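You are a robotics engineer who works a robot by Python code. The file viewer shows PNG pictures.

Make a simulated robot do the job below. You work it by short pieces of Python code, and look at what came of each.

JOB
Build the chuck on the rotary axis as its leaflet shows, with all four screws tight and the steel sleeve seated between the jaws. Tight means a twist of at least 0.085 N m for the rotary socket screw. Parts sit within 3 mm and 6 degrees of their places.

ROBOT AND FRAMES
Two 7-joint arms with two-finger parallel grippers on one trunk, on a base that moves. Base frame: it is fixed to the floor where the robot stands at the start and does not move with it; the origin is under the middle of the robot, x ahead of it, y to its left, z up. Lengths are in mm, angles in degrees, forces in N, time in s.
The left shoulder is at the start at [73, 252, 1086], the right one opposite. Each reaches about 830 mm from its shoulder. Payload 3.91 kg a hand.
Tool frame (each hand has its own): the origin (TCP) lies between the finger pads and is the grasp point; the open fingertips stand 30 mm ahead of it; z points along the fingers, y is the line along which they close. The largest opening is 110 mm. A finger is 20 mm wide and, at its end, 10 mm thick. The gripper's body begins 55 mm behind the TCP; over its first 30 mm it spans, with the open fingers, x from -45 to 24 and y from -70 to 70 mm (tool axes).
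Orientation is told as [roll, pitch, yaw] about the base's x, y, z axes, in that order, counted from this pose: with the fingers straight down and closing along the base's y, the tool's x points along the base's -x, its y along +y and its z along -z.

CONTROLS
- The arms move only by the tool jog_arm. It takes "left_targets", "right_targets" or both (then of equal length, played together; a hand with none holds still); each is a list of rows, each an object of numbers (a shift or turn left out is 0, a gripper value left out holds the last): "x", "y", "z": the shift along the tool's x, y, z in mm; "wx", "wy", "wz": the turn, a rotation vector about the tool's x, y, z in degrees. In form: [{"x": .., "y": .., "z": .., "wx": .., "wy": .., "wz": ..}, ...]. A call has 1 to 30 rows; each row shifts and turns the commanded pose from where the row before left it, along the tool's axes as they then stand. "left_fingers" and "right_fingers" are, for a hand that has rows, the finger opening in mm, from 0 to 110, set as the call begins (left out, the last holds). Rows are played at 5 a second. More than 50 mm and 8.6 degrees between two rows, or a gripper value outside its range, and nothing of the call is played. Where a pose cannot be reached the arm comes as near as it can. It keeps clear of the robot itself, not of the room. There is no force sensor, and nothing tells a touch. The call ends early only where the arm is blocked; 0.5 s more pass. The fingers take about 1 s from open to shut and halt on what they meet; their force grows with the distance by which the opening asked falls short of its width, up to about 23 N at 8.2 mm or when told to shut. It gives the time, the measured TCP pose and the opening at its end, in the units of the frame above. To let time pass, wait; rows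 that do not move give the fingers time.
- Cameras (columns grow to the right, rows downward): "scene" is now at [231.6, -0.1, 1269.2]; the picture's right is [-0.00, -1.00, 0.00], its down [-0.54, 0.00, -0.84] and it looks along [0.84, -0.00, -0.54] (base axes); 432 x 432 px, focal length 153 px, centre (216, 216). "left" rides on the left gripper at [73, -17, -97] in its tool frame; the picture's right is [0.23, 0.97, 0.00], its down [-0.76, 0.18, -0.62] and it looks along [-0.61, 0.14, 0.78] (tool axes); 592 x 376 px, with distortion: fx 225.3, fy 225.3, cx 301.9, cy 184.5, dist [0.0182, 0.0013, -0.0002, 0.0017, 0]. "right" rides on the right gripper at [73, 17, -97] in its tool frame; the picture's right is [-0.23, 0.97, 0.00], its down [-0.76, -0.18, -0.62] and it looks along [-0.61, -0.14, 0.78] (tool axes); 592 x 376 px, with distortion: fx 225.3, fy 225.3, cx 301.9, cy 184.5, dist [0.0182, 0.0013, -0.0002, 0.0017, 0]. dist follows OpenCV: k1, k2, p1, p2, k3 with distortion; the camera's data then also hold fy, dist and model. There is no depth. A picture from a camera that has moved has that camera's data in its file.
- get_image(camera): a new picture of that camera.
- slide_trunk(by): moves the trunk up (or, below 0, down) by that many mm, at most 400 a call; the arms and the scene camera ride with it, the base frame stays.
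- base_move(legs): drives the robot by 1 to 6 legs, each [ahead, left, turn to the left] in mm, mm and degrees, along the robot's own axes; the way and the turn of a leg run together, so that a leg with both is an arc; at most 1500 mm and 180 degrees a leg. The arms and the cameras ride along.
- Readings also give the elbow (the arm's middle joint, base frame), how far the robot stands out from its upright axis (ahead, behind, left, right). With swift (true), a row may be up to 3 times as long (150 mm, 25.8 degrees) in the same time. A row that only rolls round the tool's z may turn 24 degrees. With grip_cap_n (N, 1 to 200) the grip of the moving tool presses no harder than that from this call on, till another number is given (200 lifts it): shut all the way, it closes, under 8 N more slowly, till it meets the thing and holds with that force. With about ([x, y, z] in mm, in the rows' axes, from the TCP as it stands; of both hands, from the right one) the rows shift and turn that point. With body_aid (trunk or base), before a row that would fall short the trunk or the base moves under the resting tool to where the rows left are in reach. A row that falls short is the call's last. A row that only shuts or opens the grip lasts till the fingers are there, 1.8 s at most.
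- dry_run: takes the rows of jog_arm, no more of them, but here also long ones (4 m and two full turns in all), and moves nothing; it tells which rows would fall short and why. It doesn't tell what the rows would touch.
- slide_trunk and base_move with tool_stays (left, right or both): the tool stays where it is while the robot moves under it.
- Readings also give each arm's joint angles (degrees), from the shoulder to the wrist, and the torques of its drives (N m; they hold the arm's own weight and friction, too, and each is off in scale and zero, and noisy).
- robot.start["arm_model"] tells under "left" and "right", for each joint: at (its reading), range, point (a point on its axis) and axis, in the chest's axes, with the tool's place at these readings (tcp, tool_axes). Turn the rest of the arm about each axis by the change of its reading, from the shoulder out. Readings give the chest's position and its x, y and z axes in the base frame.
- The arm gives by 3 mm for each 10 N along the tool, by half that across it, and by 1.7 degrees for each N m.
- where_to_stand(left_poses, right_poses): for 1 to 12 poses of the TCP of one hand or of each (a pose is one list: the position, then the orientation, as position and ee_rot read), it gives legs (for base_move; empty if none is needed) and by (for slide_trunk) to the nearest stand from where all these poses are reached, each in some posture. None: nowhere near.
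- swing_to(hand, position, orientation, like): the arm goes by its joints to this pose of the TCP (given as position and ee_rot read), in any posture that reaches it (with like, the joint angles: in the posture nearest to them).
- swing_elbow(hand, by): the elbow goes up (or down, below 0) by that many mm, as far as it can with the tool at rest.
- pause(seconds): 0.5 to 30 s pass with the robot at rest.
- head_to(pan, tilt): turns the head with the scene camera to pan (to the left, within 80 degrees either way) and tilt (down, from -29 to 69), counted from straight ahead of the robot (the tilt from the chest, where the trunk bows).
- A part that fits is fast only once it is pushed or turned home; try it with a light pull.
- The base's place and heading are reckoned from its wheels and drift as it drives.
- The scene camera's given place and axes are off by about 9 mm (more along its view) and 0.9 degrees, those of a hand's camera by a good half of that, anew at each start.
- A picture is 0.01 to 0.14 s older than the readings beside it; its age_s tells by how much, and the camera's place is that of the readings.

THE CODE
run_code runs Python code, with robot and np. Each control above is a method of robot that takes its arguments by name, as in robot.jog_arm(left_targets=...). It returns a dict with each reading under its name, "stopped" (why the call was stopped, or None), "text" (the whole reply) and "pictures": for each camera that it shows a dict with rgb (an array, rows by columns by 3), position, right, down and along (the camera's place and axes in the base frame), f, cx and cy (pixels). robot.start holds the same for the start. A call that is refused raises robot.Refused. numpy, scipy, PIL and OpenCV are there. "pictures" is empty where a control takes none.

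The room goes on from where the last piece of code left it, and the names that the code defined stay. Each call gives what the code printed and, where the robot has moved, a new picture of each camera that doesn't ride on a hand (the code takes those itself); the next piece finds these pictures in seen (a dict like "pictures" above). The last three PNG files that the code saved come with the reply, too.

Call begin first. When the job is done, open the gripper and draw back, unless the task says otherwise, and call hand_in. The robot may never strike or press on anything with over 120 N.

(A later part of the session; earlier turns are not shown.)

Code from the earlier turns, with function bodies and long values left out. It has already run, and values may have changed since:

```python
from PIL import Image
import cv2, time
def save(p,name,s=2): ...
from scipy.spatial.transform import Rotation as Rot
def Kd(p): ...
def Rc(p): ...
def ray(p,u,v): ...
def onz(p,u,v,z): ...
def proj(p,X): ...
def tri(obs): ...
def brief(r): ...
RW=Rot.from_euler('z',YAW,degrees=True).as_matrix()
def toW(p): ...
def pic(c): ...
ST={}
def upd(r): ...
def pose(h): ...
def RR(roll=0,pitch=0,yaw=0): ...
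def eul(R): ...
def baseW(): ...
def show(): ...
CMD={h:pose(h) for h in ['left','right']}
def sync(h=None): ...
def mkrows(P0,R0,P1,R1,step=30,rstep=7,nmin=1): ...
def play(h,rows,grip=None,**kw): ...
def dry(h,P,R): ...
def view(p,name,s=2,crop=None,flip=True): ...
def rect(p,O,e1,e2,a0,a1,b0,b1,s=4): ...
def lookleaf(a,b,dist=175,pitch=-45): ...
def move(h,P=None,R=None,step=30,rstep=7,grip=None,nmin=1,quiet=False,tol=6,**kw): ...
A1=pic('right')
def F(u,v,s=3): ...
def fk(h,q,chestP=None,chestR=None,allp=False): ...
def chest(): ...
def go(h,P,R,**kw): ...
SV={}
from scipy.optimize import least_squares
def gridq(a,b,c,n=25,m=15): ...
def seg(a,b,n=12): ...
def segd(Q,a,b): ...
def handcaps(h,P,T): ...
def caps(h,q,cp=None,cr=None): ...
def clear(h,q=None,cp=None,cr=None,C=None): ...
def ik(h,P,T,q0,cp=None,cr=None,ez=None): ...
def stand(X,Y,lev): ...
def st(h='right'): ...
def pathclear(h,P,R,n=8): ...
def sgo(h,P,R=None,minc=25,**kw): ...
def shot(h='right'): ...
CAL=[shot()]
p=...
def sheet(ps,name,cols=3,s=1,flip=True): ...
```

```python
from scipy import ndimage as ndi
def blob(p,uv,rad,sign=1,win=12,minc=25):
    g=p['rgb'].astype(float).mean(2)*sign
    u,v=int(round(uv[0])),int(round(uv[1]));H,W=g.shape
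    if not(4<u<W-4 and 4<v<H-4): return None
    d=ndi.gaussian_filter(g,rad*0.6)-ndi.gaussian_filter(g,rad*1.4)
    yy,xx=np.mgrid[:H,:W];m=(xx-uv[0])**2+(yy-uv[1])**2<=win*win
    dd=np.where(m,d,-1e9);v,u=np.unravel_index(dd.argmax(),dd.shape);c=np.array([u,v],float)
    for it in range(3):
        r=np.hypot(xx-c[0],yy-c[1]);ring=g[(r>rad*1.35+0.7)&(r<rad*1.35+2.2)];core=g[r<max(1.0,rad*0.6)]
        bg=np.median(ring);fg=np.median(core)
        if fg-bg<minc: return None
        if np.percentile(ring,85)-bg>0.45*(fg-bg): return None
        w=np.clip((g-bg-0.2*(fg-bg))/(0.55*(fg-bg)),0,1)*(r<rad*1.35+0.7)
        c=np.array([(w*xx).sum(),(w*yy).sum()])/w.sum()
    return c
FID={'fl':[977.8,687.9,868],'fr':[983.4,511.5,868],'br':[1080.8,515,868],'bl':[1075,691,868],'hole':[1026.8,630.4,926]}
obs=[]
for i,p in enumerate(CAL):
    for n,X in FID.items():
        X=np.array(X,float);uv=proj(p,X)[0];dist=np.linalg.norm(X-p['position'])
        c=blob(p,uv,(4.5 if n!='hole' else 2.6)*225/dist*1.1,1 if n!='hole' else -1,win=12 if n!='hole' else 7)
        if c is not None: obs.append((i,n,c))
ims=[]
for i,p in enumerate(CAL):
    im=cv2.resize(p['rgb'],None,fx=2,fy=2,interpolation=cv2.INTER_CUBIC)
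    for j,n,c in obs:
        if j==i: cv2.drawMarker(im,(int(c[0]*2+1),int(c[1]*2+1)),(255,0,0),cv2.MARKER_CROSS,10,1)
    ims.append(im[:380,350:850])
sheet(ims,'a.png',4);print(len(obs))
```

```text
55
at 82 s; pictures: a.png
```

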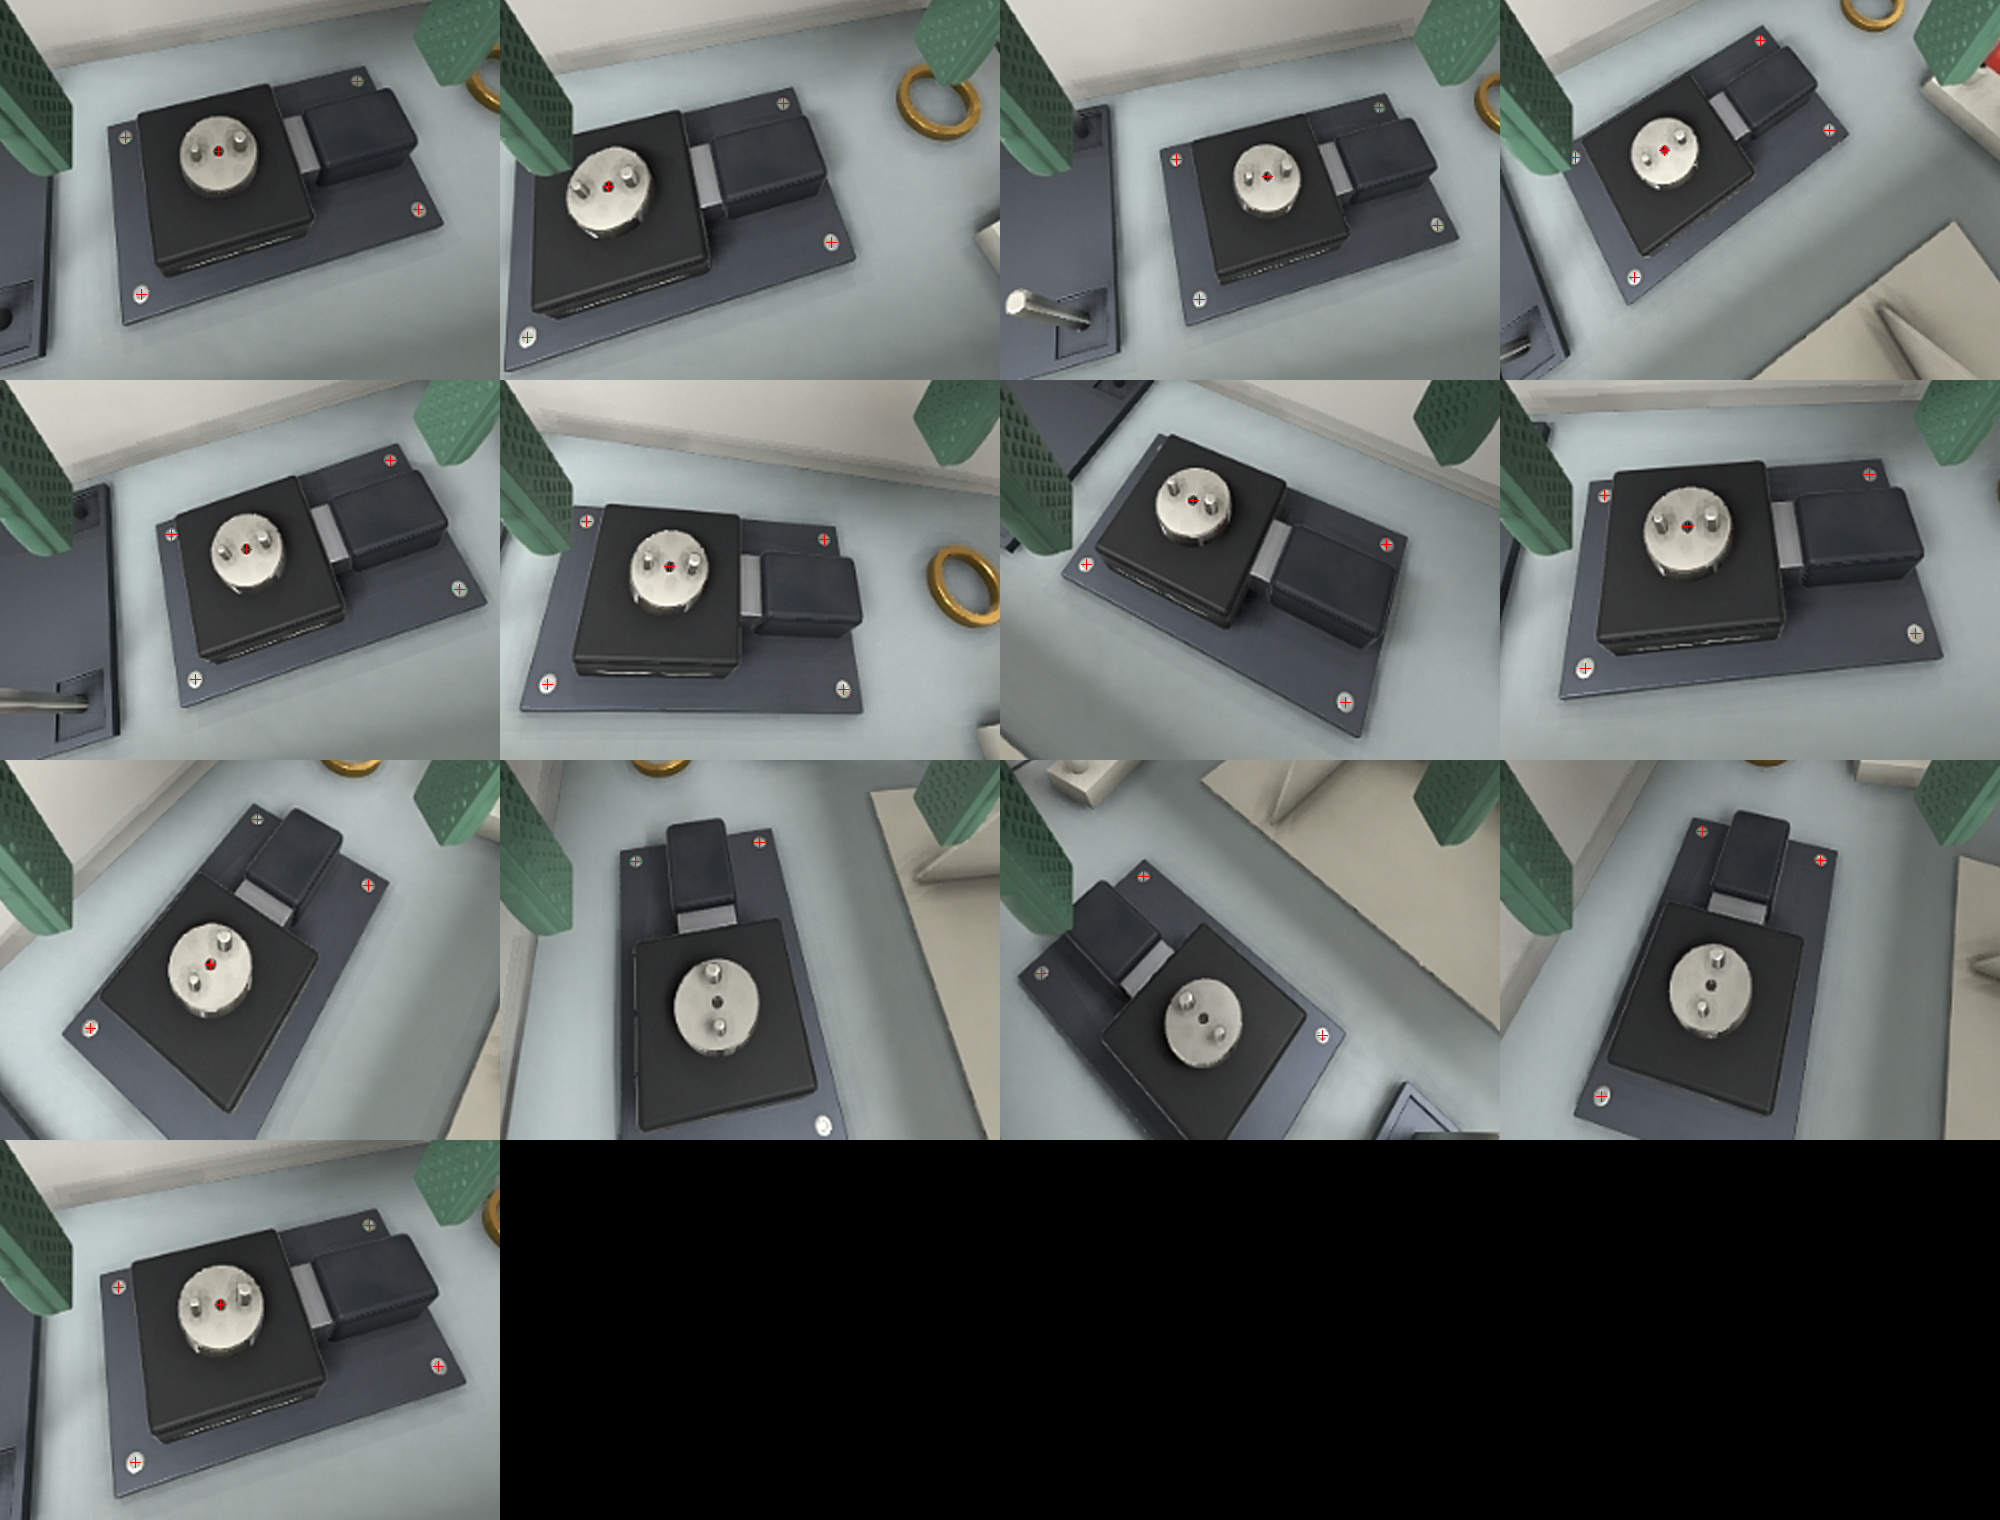

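```python
cmdl=[([1005,620,1080],(0,0,0)),([1010,560,1080],(0,0,0)),([1010,650,1130],(0,0,0)),([1000,600,1130],(0,10,-20)),([1010,600,1100],(12,0,0)),([1015,620,1100],(-12,0,15)),([1010,580,1080],(0,0,40)),([1015,600,1050],(0,0,10)),([1020,620,1080],(0,0,-40)),([1020,620,1090],(0,0,-85)),([1010,640,1120],(0,0,-125)),([1020,620,1090],(0,0,-60)),([1020,620,1060],(0,0,0))]
M0R=Rot.from_matrix([p['T'].T@Rc(p) for p in CAL]).mean().as_matrix();M0P=np.mean([p['T'].T@(p['position']-p['tcp']) for p in CAL],0)
print(M0P,M0R)
def withpose(p,C,R):
    q=dict(p);q['position']=C;q['right'],q['down'],q['along']=R.T;return q
def toolpose(i,mode):
    p=CAL[i]
    if mode=='cam': T=Rc(p)@M0R.T;return p['position']-T@M0P,T
    if mode=='tcp': return p['tcp'],p['T']
    if mode=='cmd': return np.array(cmdl[i][0],float),RR(*cmdl[i][1])
    if mode=='fk': return fk('right',p['q'])
names=list(FID)
def fit(mode,obs):
    TP=[toolpose(i,mode) for i in range(len(CAL))]
    def cams(x): return [withpose(CAL[i],P+T@(M0P+x[:3]),T@Rot.from_rotvec(x[3:6],degrees=True).as_matrix()@M0R) for i,(P,T) in enumerate(TP)]
    def f(x):
        cs=cams(x);X=x[6:].reshape(-1,3)
        return np.concatenate([proj(cs[i],X[names.index(n)])[0]-c for i,n,c in obs]+[x[:3]/30,x[3:6]/3])
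    s=least_squares(f,np.r_[np.zeros(6),np.array(list(FID.values()),float).ravel()],loss='soft_l1',f_scale=0.7)
    cov=np.linalg.inv(s.jac.T@s.jac)*np.mean(s.fun**2)
    print(mode,'rms',np.sqrt(np.mean(s.fun[:-6]**2)),s.x[:6],'sd',np.sqrt(np.diag(cov))[:6]);print(s.x[6:].reshape(-1,3))
    return s,cams(s.x)
for m in ['tcp','cmd','fk','cam']: s,cs=fit(m,obs)
for i in range(len(CAL)): print(i,np.array([s.fun[2*k:2*k+2] for k,o in enumerate(obs) if o[0]==i]).ravel())
```

```text
[ 73.95  17.43 -97.34] [[-0.23 -0.76 -0.61]
 [ 0.97 -0.18 -0.14]
 [-0.   -0.62  0.78]]
tcp rms 0.4195089744261551 [-8.9   2.33  5.69  0.35 -0.19 -0.11] sd [0.97 0.92 1.02 0.15 0.16 0.15]
[[ 987.97  687.49  866.46]
 [ 994.35  511.78  867.05]
 [1090.44  514.77  866.53]
 [1082.67  690.79  868.79]
 [1038.18  631.25  921.02]]
cmd rms 0.4351589504889065 [-11.75   4.24  -1.06   0.67   0.22   0.52] sd [1.1  0.96 1.17 0.16 0.18 0.17]
[[ 989.2   687.83  875.03]
 [ 993.83  512.64  875.53]
 [1089.5   514.8   875.07]
 [1084.63  690.24  874.85]
 [1038.18  631.37  931.48]]
fk rms 1.0034453316071132 [-17.55   3.26  -3.15   0.56   1.36  -0.22] sd [2.85 2.79 2.84 0.47 0.48 0.48]
[[ 989.4   686.93  877.89]
 [ 996.58  509.99  876.87]
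 [1092.85  513.83  876.82]
 [1083.58  689.9   880.31]
 [1039.63  630.55  936.51]]
cam rms 0.5519033712809509 [-12.05   4.8   -1.49   0.43   0.51   0.6 ] sd [1.44 1.26 1.48 0.2  0.24 0.21]
[[ 987.92  689.4   872.76]
 [ 992.44  513.39  873.01]
 [1088.41  515.52  872.36]
 [1083.42  691.42  872.77]
 [1037.73  632.46  928.75]]
0 [-0.   -0.29 -0.13 -0.47 -0.17 -0.37 -0.2  -0.38 -0.05 -0.39]
1 [-0.2  -0.11 -0.03 -0.31 -0.08 -0.02 -0.03 -0.18]
2 [-0.06  0.06  0.15  0.29  0.11  0.1  -0.13 -0.14  0.2   0.04]
3 [ 0.36 -0.39  0.24 -0.09  0.45  0.02  1.15 -0.35  0.33 -0.41]
4 [-0.44  0.09 -0.7  -0.03 -0.75  0.26 -0.65  0.21 -0.47  0.28]
5 [-0.16  0.61 -0.1   0.36 -0.09  0.27 -0.38  0.42 -0.59  0.68]
6 [-0.27 -0.26 -0.05 -0.02 -0.02 -0.32 -0.34 -0.25]
7 [0.4  0.96 0.29 1.28 0.33 1.22 0.14 0.8  0.39 1.4 ]
8 [-0.36  0.52 -0.31  0.28 -1.16  0.14 -0.51  0.06]
9 [-1.84 -0.31 -2.27 -0.5 ]
10 [0.78 0.32 0.51 0.32 0.18 0.32]
11 [ 0.79 -0.11  0.87 -0.03  0.42 -0.14]
12 [ 0.61 -1.18  0.26 -0.92  0.36 -0.46  0.32 -0.87  0.49 -0.72]
at 82 s; pictures: none, as the robot has not moved
```

```python
def grip(h,w,n=6,**kw):
    r=upd(robot.jog_arm(**{h+'_targets':[{'x':0}]*n,h+'_fingers':w},**kw));return ST[h+'_grip_width']
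upd(robot.swing_elbow(hand='right',by=50))
sgo('right',[1010,470,1110],RR(0,0,0));st()
FG={}
for w in (110,70,30,0):
    g=grip('right',w);FG[w]=shot();print(g)
def zoom(p,uv,half=30,s=12,pts=None,grid=True):
    # raw (unflipped) crop with pixel-centre coordinates on the ticks
    hx,hy=(half,half) if np.isscalar(half) else half
    u0,v0=int(round(uv[0]))-hx,int(round(uv[1]))-hy
    M=np.array([[s,0,-(u0-0.5)*s-0.5],[0,s,-(v0-0.5)*s-0.5]],float)
    im=cv2.warpAffine(p['rgb'],M,((2*hx+1)*s,(2*hy+1)*s),flags=cv2.INTER_CUBIC)
    if grid:
        for u in range(u0,u0+2*hx+1):
            if u%10==0:
                x=int(M[0]@[u,0,1]);cv2.line(im,(x,0),(x,10),(255,255,0),1);cv2.putText(im,str(u),(x-14,24),0,0.45,(255,255,0),1)
                for v in range(v0,v0+2*hy+1):
                    if v%10==0: cv2.circle(im,(x,int(M[1]@[0,v,1])),1,(255,255,0),-1)
        for v in range(v0,v0+2*hy+1):
            if v%10==0: y=int(M[1]@[0,v,1]);cv2.line(im,(0,y),(10,y),(255,255,0),1);cv2.putText(im,str(v),(12,y+5),0,0.45,(255,255,0),1)
    if pts is not None:
        for q in np.atleast_2d(pts):
            a=M@[q[0],q[1],1];cv2.circle(im,(int(round(a[0])),int(round(a[1]))),2,(255,0,0),-1)
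    return im
ims=[]
for w in (110,70,30):
    p=FG[w];g=p['grip']/2
    for sg in (-1,1):
        X=np.array([[10,sg*g,30],[-10,sg*g,30]]);q=withpose(p,M0P+[-8.9,2.3,5.7],Rot.from_rotvec([.35,-.19,-.11],degrees=True).as_matrix()@M0R);uv=proj(q,X);print(w,sg,uv.ravel())
        ims.append(zoom(p,uv.mean(0),28,10,uv))
sheet(ims,'a.png',3,flip=False);view(FG[0],'b.png',3)
```

```text
right at [1007.59  468.   1108.1 ] [-0.1  0.1 -0.1] err [-2.41 -2.   -1.9 ] [-0.1  0.1 -0.1] grip 110.0
  elbow [ 748.32  305.15 1333.7 ] q [141.4, 38.0, -123.9, 84.8, -63.8, 80.8, -142.7] [(92, 'cam', 'leafA'), (103, 'wrist', 'wall'), (107, 'body', 'wall')]
110.0
70.1
30.1
0.0
110 -1 [204.93 149.46 219.55 174.96]
110 1 [389.16 109.88 388.69 142.1 ]
70 -1 [235.13 143.06 247.5  169.57]
70 1 [352.03 117.96 354.9  148.7 ]
30 -1 [266.63 136.35 276.57 163.94]
30 1 [316.71 125.61 322.6  155.  ]
at 92 s; pictures: scene, a.png, b.png
```

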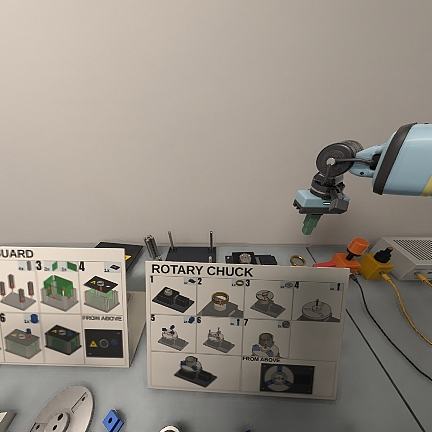

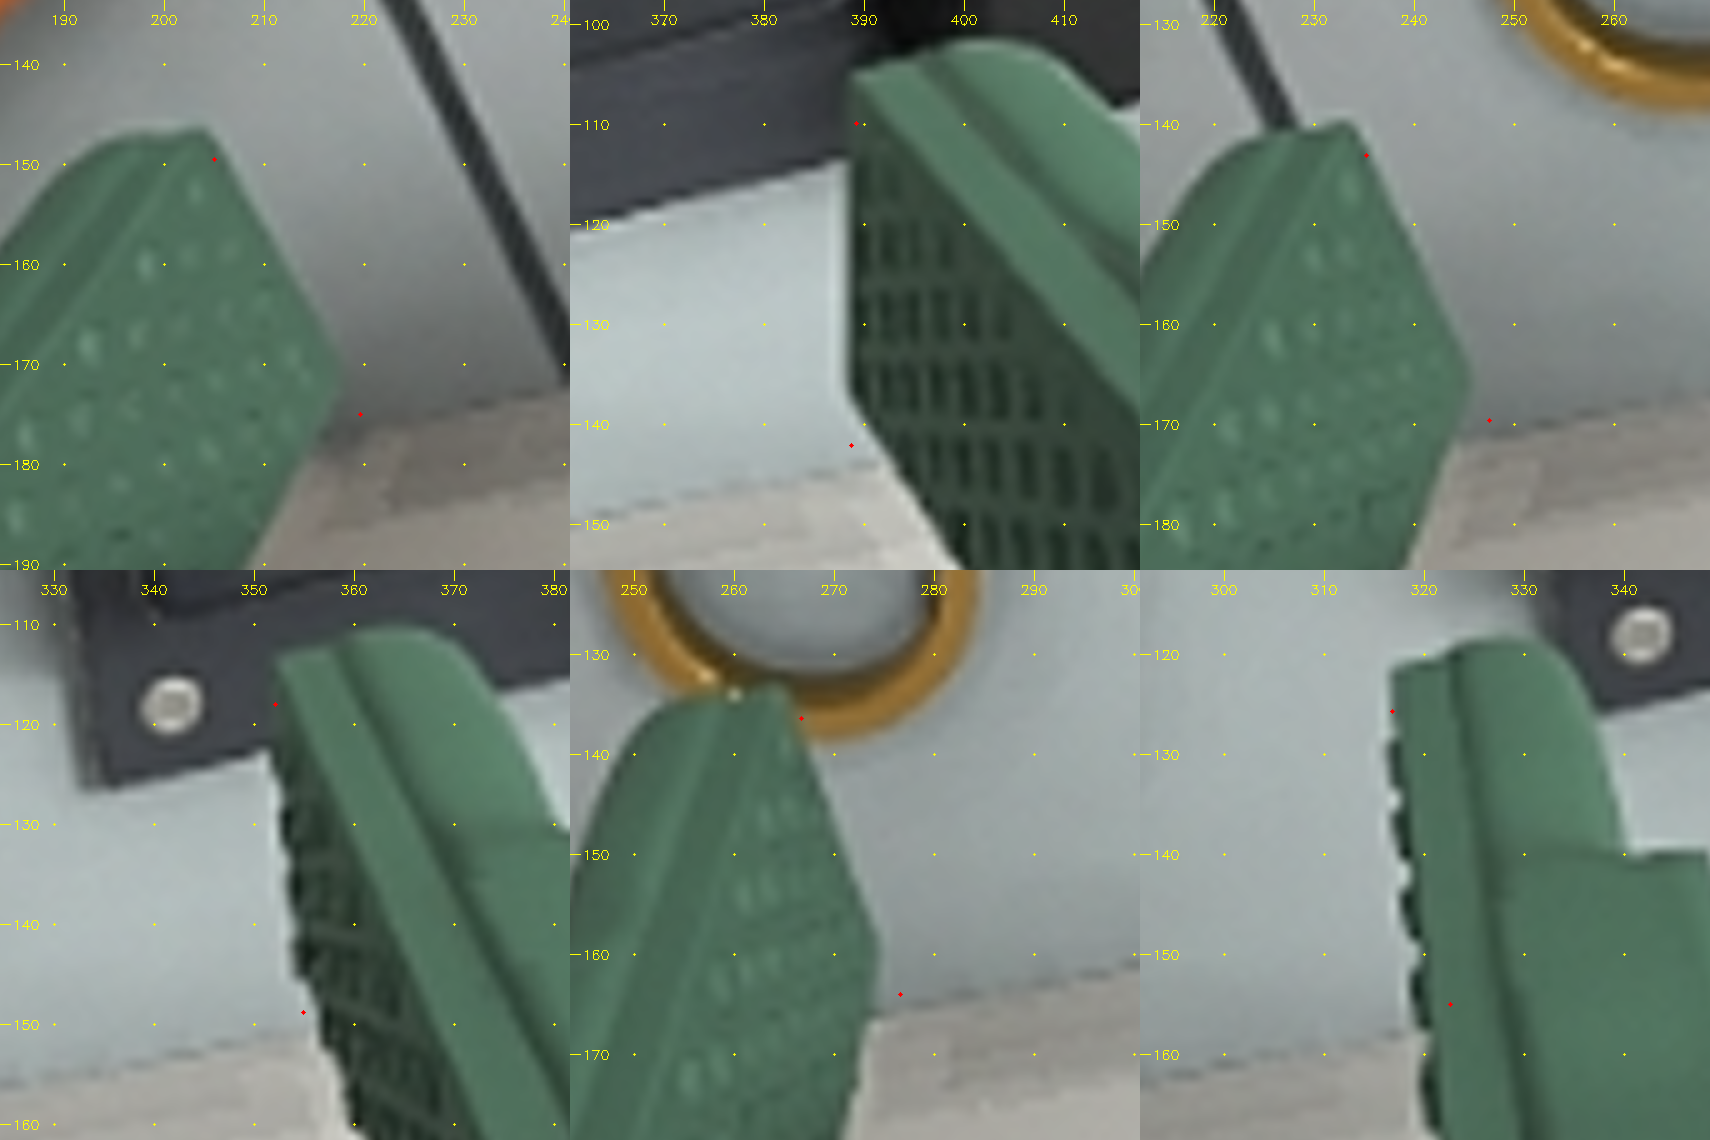

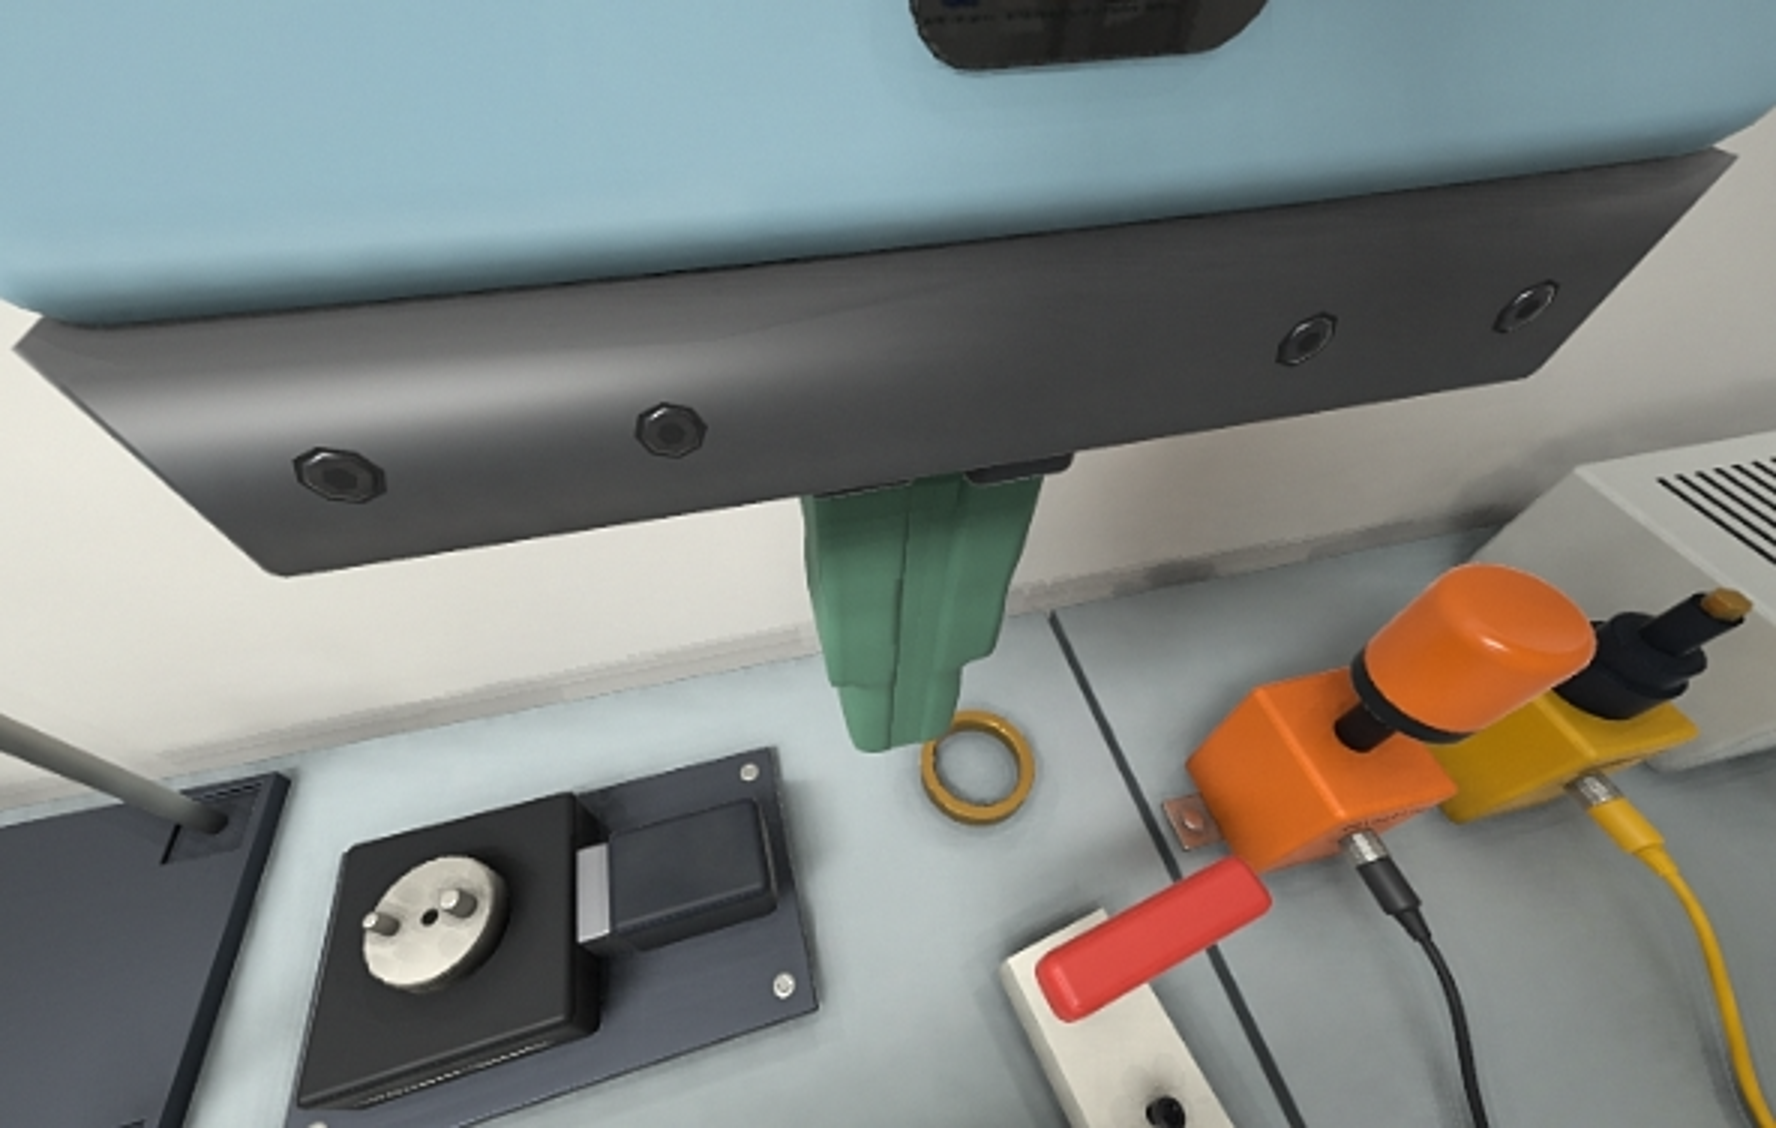

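```python
fo=[((1,-55),(204.0,146.0)),((-1,-55),(218.0,171.0)),((1,55),(388.5,104.7)),((-1,55),(388.2,137.3)),((1,-35.05),(233.4,139.4)),((-1,-35.05),(246.0,165.3)),((1,35.05),(351.9,113.1)),((1,-15.05),(264.8,132.6)),((-1,-15.05),(274.7,159.6)),((1,15.05),(316.5,121.4))]
N=len(CAL)
def unpack(x):
    MP=M0P+x[:3];MR=Rot.from_rotvec(x[3:6],degrees=True).as_matrix()@M0R
    X=x[6:21].reshape(-1,3);hw,zt,dy=x[21:24];D=x[24:].reshape(N,6);return MP,MR,X,hw,zt,dy,D
TPS={m:[toolpose(i,m) for i in range(N)] for m in ['tcp','cam','cmd']}
def f(x,parts=False):
    MP,MR,X,hw,zt,dy,D=unpack(x);res=[];pr={m:[] for m in TPS};cs=[]
    for i in range(N):
        P,T=TPS['tcp'][i];P=P+D[i,:3];T=Rot.from_rotvec(D[i,3:],degrees=True).as_matrix()@T
        cs.append(withpose(CAL[i],P+T@MP,T@MR))
        for m in TPS:
            Pm,Tm=TPS[m][i];pr[m].append(np.r_[Pm-P,Rot.from_matrix(Tm@T.T).as_rotvec(degrees=True)])
    r1=np.concatenate([proj(cs[i],X[names.index(n)])[0]-c for i,n,c in obs])
    q=withpose(CAL[0],MP,MR)
    r2=np.concatenate([proj(q,[a*hw,b+np.sign(b)*dy,zt])[0]-np.array(c) for (a,b),c in fo])
    if parts: return r1,r2,pr,cs
    sg={'tcp':[1,1,1,.12,.12,.12],'cam':[1.2,1.2,1.2,.12,.12,.12],'cmd':[1.2,1.2,1.2,.2,.2,.2]}
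    return np.concatenate([r1/0.15,r2/0.4]+[(np.array(pr[m])/sg[m]).ravel() for m in TPS]+[x[:3]/8,x[3:6]/0.6,[(hw-10)/0.5,(zt-30)/0.7,dy/0.3],(X[:4,2]-X[:4,2].mean())/0.05])
x0=np.r_[[-9,2,3,0,0,0],s.x[6:],[10,30,0],np.zeros(6*N)]
sol=least_squares(f,x0,loss='soft_l1',f_scale=2)
MP,MR,X,hw,zt,dy,D=unpack(sol.x);r1,r2,pr,CS=f(sol.x,True)
sd=np.sqrt(np.diag(np.linalg.inv(sol.jac.T@sol.jac)))
print(sol.x[:6],sd[:6]);print(X,hw,zt,dy);print(r1.std(),r2)
for m in pr: print(m,np.mean(pr[m],0),np.std(pr[m],0))
print(np.array(pr['cmd']))
print(np.linalg.norm(X[0]-X[1]),np.linalg.norm(X[2]-X[3]),np.linalg.norm(X[0]-X[3]),np.linalg.norm(X[1]-X[2]))
```

```text
[-11.63   2.94   3.06   0.42   0.19   0.09] [0.38 0.28 0.83 0.08 0.1  0.11]
[[ 988.42  687.54  871.16]
 [ 994.36  512.74  871.16]
 [1089.59  515.74  871.16]
 [1083.58  690.65  871.16]
 [1038.15  631.41  926.4 ]] 9.78342579763789 29.99317375386176 0.583850999691269
0.09278160993517483 [-0.2  -0.16  0.15  0.04  0.02  0.33  0.09 -0.3   0.28 -0.06 -0.11  0.23 -0.32  0.21  0.06 -0.08  0.07  0.18 -0.03 -0.27]
tcp [-0.02 -0.25 -0.31 -0.01  0.01  0.  ] [0.54 0.48 0.66 0.04 0.04 0.04]
cam [-0.22  0.12 -0.26  0.    0.02  0.  ] [0.95 0.76 0.71 0.05 0.04 0.07]
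cmd [ 0.19  0.26  0.63  0.03 -0.06 -0.01] [0.63 0.48 0.5  0.1  0.12 0.12]
[[-0.04 -0.33  0.74  0.07 -0.11 -0.17]
 [-0.56  0.35  0.19  0.02 -0.14 -0.12]
 [ 0.52  0.06  0.73  0.1  -0.18 -0.06]
 [ 0.18  0.6   0.92  0.19  0.22  0.28]
 [-0.13  0.88  1.51  0.21  0.1  -0.18]
 [ 0.01  0.46  1.28 -0.04  0.02  0.16]
 [-0.22  1.05  0.54 -0.03 -0.01  0.03]
 [-0.82 -0.13  0.55 -0.06 -0.17 -0.03]
 [-0.06  0.17  0.36 -0.06 -0.14 -0.06]
 [ 1.52 -0.63  0.83 -0.01 -0.09  0.  ]
 [ 1.22 -0.19 -0.4  -0.11 -0.01  0.05]
 [ 0.36  0.74  0.98 -0.04 -0.18 -0.05]
 [ 0.5   0.38 -0.01  0.16 -0.12 -0.03]]
174.89919899822846 175.00709935609822 95.21704849983973 95.28292062108075
at 92 s; pictures: none, as the robot has not moved
```

```python
MOUNT={'right':(MP.copy(),MR.copy())};NOM={'right':(M0P.copy(),M0R.copy())}
def fixcam(p,h='right'):
    Tc=Rc(p)@NOM[h][1].T;Pc=p['position']-Tc@NOM[h][0]
    T=Rot.from_matrix([Tc,p['T']]).mean().as_matrix();P=0.35*Pc+0.65*p['tcp']
    return settool(p,P,T,h)
def settool(p,P,T,h='right'):
    q=withpose(p,P+T@MOUNT[h][0],T@MOUNT[h][1]);q['tcp'],q['T']=P,T;return q
def shot(h='right'):
    p=pic(h);p['tcp'],p['T']=pose(h);p['grip']=ST[h+'_grip_width'];p['q']=ST[h+'_joint angles'];p['cmd']=CMD[h]
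    return fixcam(p,h) if h in MOUNT else p
ex,ey,ez=np.eye(3)
def top(p,c,half=40,s=8,grid=True,circles=()):
    # view from above of the plane z=c[2]; up = +X, left = +Y
    c=np.array(c,float);im=rect(p,c,-ey,ex,-half,half,-half,half,s).copy()
    px=lambda X,Y:(int(round((c[1]-Y+half)*s)),int(round((c[0]-X+half)*s)))
    if grid:
        g=10 if half<=80 else 20
        for X in np.arange(np.ceil((c[0]-half)/g)*g,c[0]+half,g):
            y=px(X,0)[1];cv2.putText(im,'%d'%X,(2,y+4),0,0.4,(255,255,0),1)
            for Y in np.arange(np.ceil((c[1]-half)/g)*g,c[1]+half,g): cv2.circle(im,px(X,Y),1,(255,255,0),-1)
        for Y in np.arange(np.ceil((c[1]-half)/g)*g,c[1]+half,g): cv2.putText(im,'%d'%Y,(px(0,Y)[0]-12,12),0,0.4,(255,255,0),1)
    for X,Y,r in circles: cv2.circle(im,px(X,Y),int(round(r*s)),(255,0,0),1,cv2.LINE_AA)
    return im
def samp(p,uv,ch=None):
    g=p['rgb'].astype('f4');g=g.mean(2) if ch is None else g@np.array(ch,'f4')
    return ndi.map_coordinates(g,[uv[...,1],uv[...,0]],order=3,mode='nearest')
def circ(c,r,a): return np.array(c)+r*np.stack([np.cos(a),np.sin(a),0*a],-1)
def edges(p,c,r,sign=0,w=2.5,a=None,ch=None,ming=4):
    a=np.radians(np.arange(0,360,5)) if a is None else a
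    t=np.arange(-w,w+.01,0.1);X=np.stack([circ(c,r+d,a) for d in t],1)
    uv=proj(p,X.reshape(-1,3)).reshape(len(a),len(t),2);I=samp(p,uv,ch)
    G=ndi.gaussian_filter1d(I,2,axis=1,order=1)*10;G=np.abs(G) if sign==0 else G*sign
    k=G.argmax(1);ok=(k>1)&(k<len(t)-2)&(G.max(1)>ming)
    U=uv[np.arange(len(a)),k];ok&=(U[:,0]>1)&(U[:,0]<590)&(U[:,1]>1)&(U[:,1]<374)
    return U[ok]
def rays(p,U):
    K,d=Kd(p);xy=cv2.undistortPoints(np.array(U,float).reshape(-1,1,2),K,d)[:,0];return np.c_[xy,np.ones(len(xy))]@Rc(p).T
def fitcirc(ps,c,r,sign=0,w=2.5,fixz=False,fixr=False,arc=None,ch=None,it=3,verbose=True,ming=4):
    x=np.r_[c,r].astype(float);x0=x.copy()
    for k in range(it):
        Ds=[]
        for p in ps:
            a=None
            if arc is not None:
                d=x[:3]-p['position'];a0=np.arctan2(d[1],d[0]);a=a0+np.radians(np.arange(arc[0],arc[1],3))
            U=edges(p,x[:3],x[3],sign,w if k==0 else min(w,1.5),a,ch,ming)
            if len(U): Ds.append((p['position'],rays(p,U)))
        def f(x):
            o=[np.linalg.norm((C+D*((x[2]-C[2])/D[:,2:]))[:,:2]-x[:2],axis=1)-x[3] for C,D in Ds]
            return np.concatenate(o+[[(x[2]-x0[2])*(100 if fixz else 0.01),(x[3]-x0[3])*(100 if fixr else 0.01)]])
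        s=least_squares(f,x,loss='cauchy',f_scale=0.25);x=s.x
    if verbose: print('circle',x,'n',len(s.fun),'mad',np.median(np.abs(s.fun)).round(2))
    return x
sp=fitcirc(CS,[1038.15,631.4,926.4],21,-1,3,ming=20)
sheet([top(CS[i],[1038,631,926.4],30,9,circles=[(sp[0],sp[1],sp[3])]) for i in (0,1,6,7,9,10)],'a.png',3,flip=False)
rg=fitcirc([CS[i] for i in (2,3,4,5,6,7,8,12)],[1070,398,868],27,-1,5,ch=[1,0,-1],arc=(-80,80))
sheet([top(CS[i],rg[:3],40,7,circles=[(rg[0],rg[1],rg[3])]) for i in (2,4,5,6,7,12)],'b.png',3,flip=False)
```

```text
circle [1038.46  631.42  926.21   21.21] n 938 mad 0.2
circle [1067.99  401.56  873.05   28.68] n 434 mad 0.2
at 92 s; pictures: a.png, b.png
```

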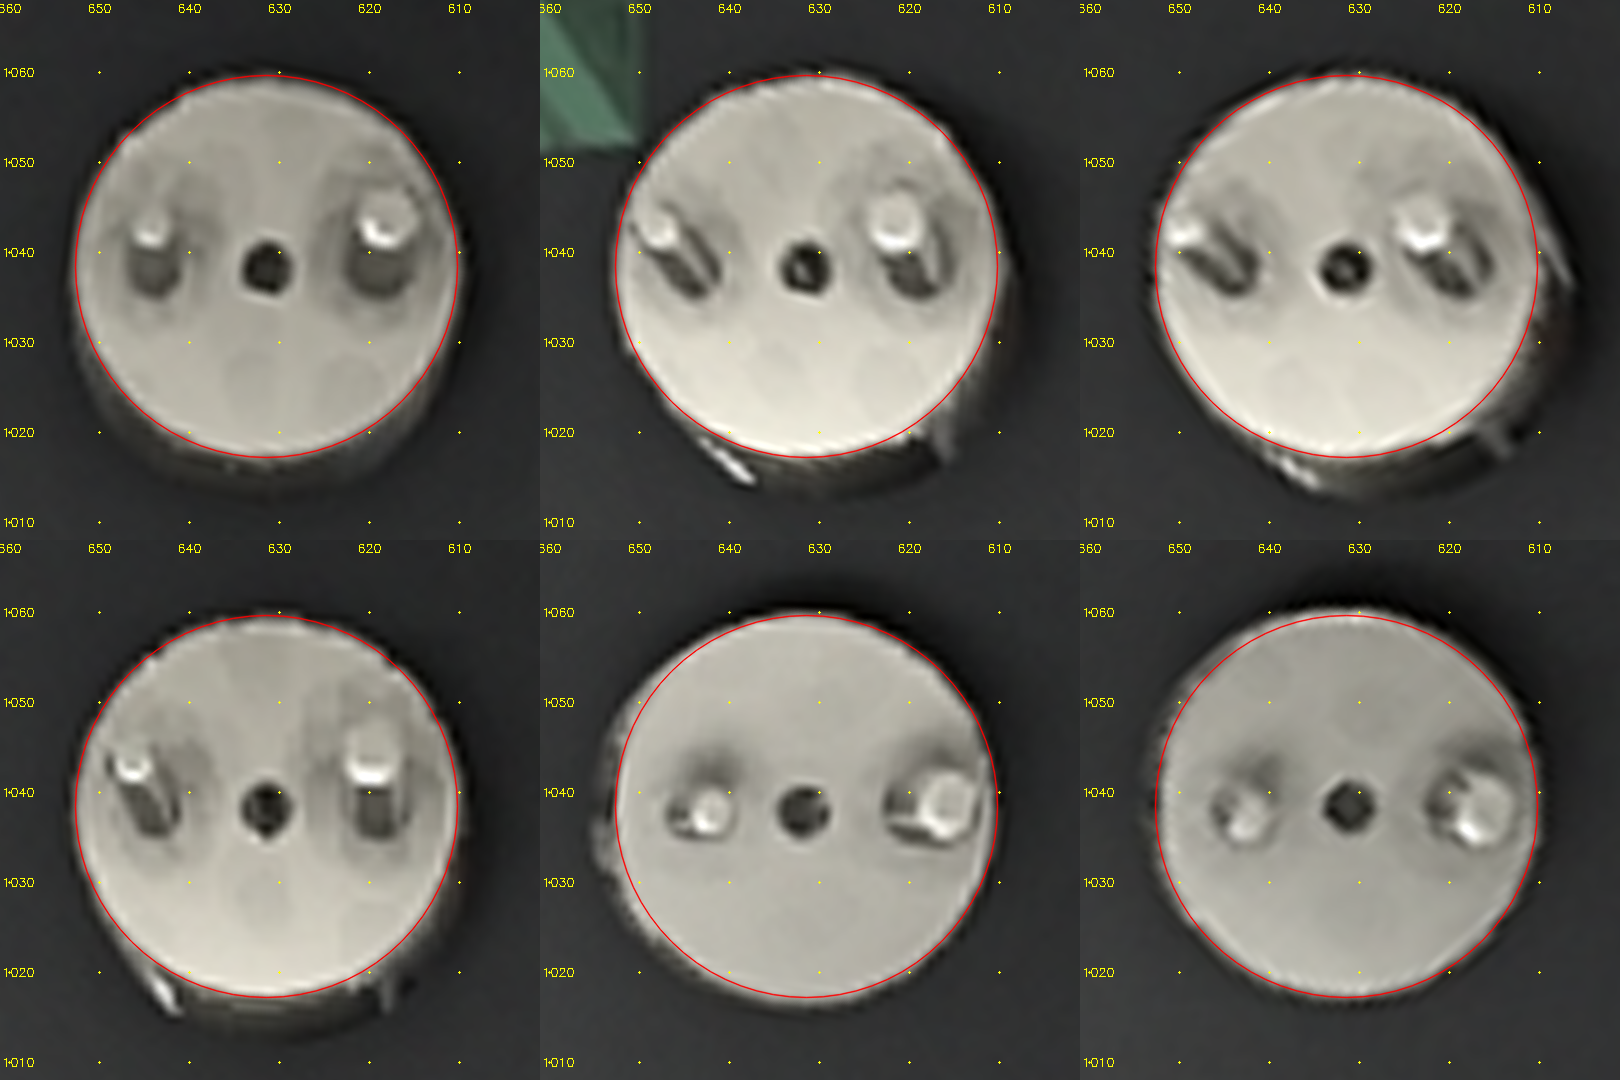

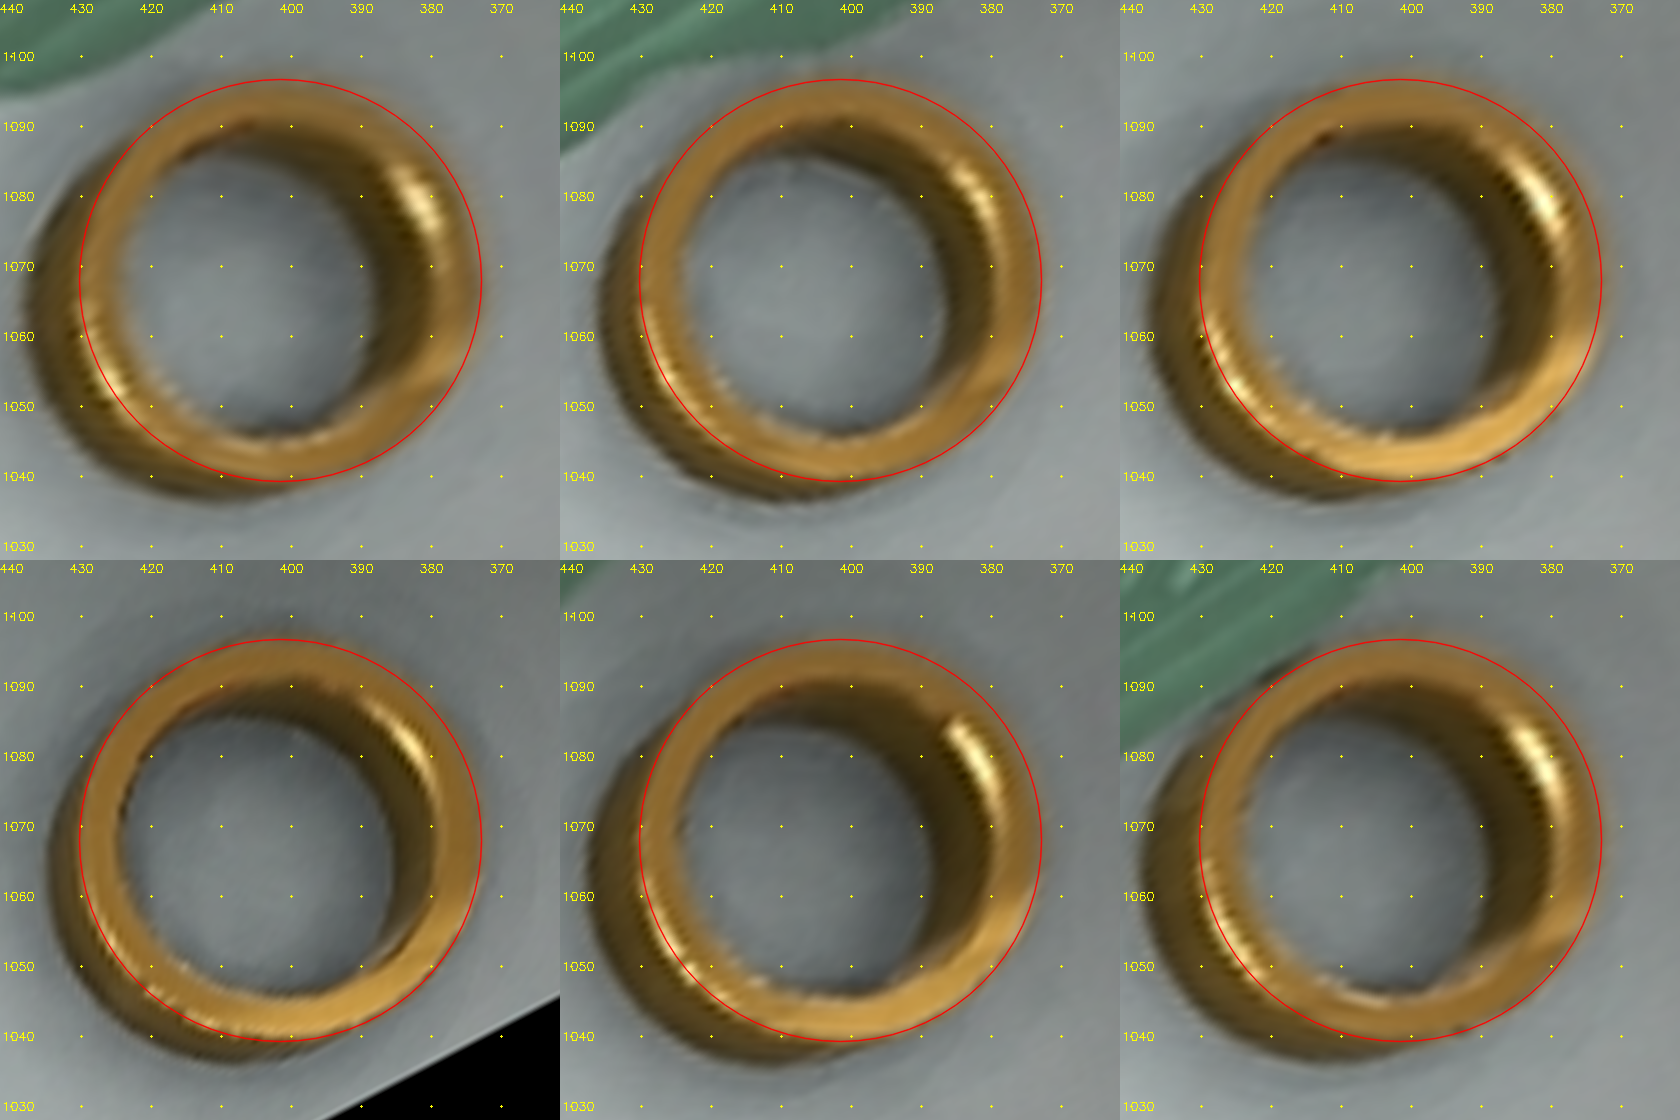

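```python
def oldfix(p,h='right'):
    T=Rc(p)@NOM[h][1].T;return settool(p,p['position']-T@NOM[h][0],T,h)
SV0,SV1,A1f=oldfix(SV[0]),oldfix(SV[1]),oldfix(A1)
sheet([top(p,[980,385,987],70,4) for p in (SV0,FG[0],CS[2],CS[1],SV1,CS[3])],'a.png',3,flip=False)
sheet([top(CS[i],[1038,631,910],70,4) for i in (0,6,9,10,7,3)],'b.png',3,flip=False)
print('leaf tr',onz(SV1,*F(1690,1076),1134))
print('back',tri([(FG[0],*F(1051,611)),(CS[0],*F(1315,572)),(SV0,*F(907,628))]))
print('orange',tri([(FG[0],*F(1500,615)),(SV1,*F(1497,575))]))
print('rod',tri([(CS[0],*F(313,1000)),(SV1,*F(472,901)),(CS[7],591-(637-592),375-(1058-752)),(CS[12],591-72,375-(1864-1504))]))
```

```text
leaf tr [ 849.99  483.05 1134.  ]
back (array([1133.96,  325.11,  870.65]), [5.091282587278203, 11.744134839074512, 6.751163894118126])
orange (array([ 995.34,  312.83, 1064.24]), [3.01145949836713, 3.0114594983668903])
rod (array([993.23, 760.87, 982.3 ]), [0.347257806728682, 0.6696554846863457, 0.5754400476788297, 1.0532199950148329])
at 92 s; pictures: a.png, b.png
```

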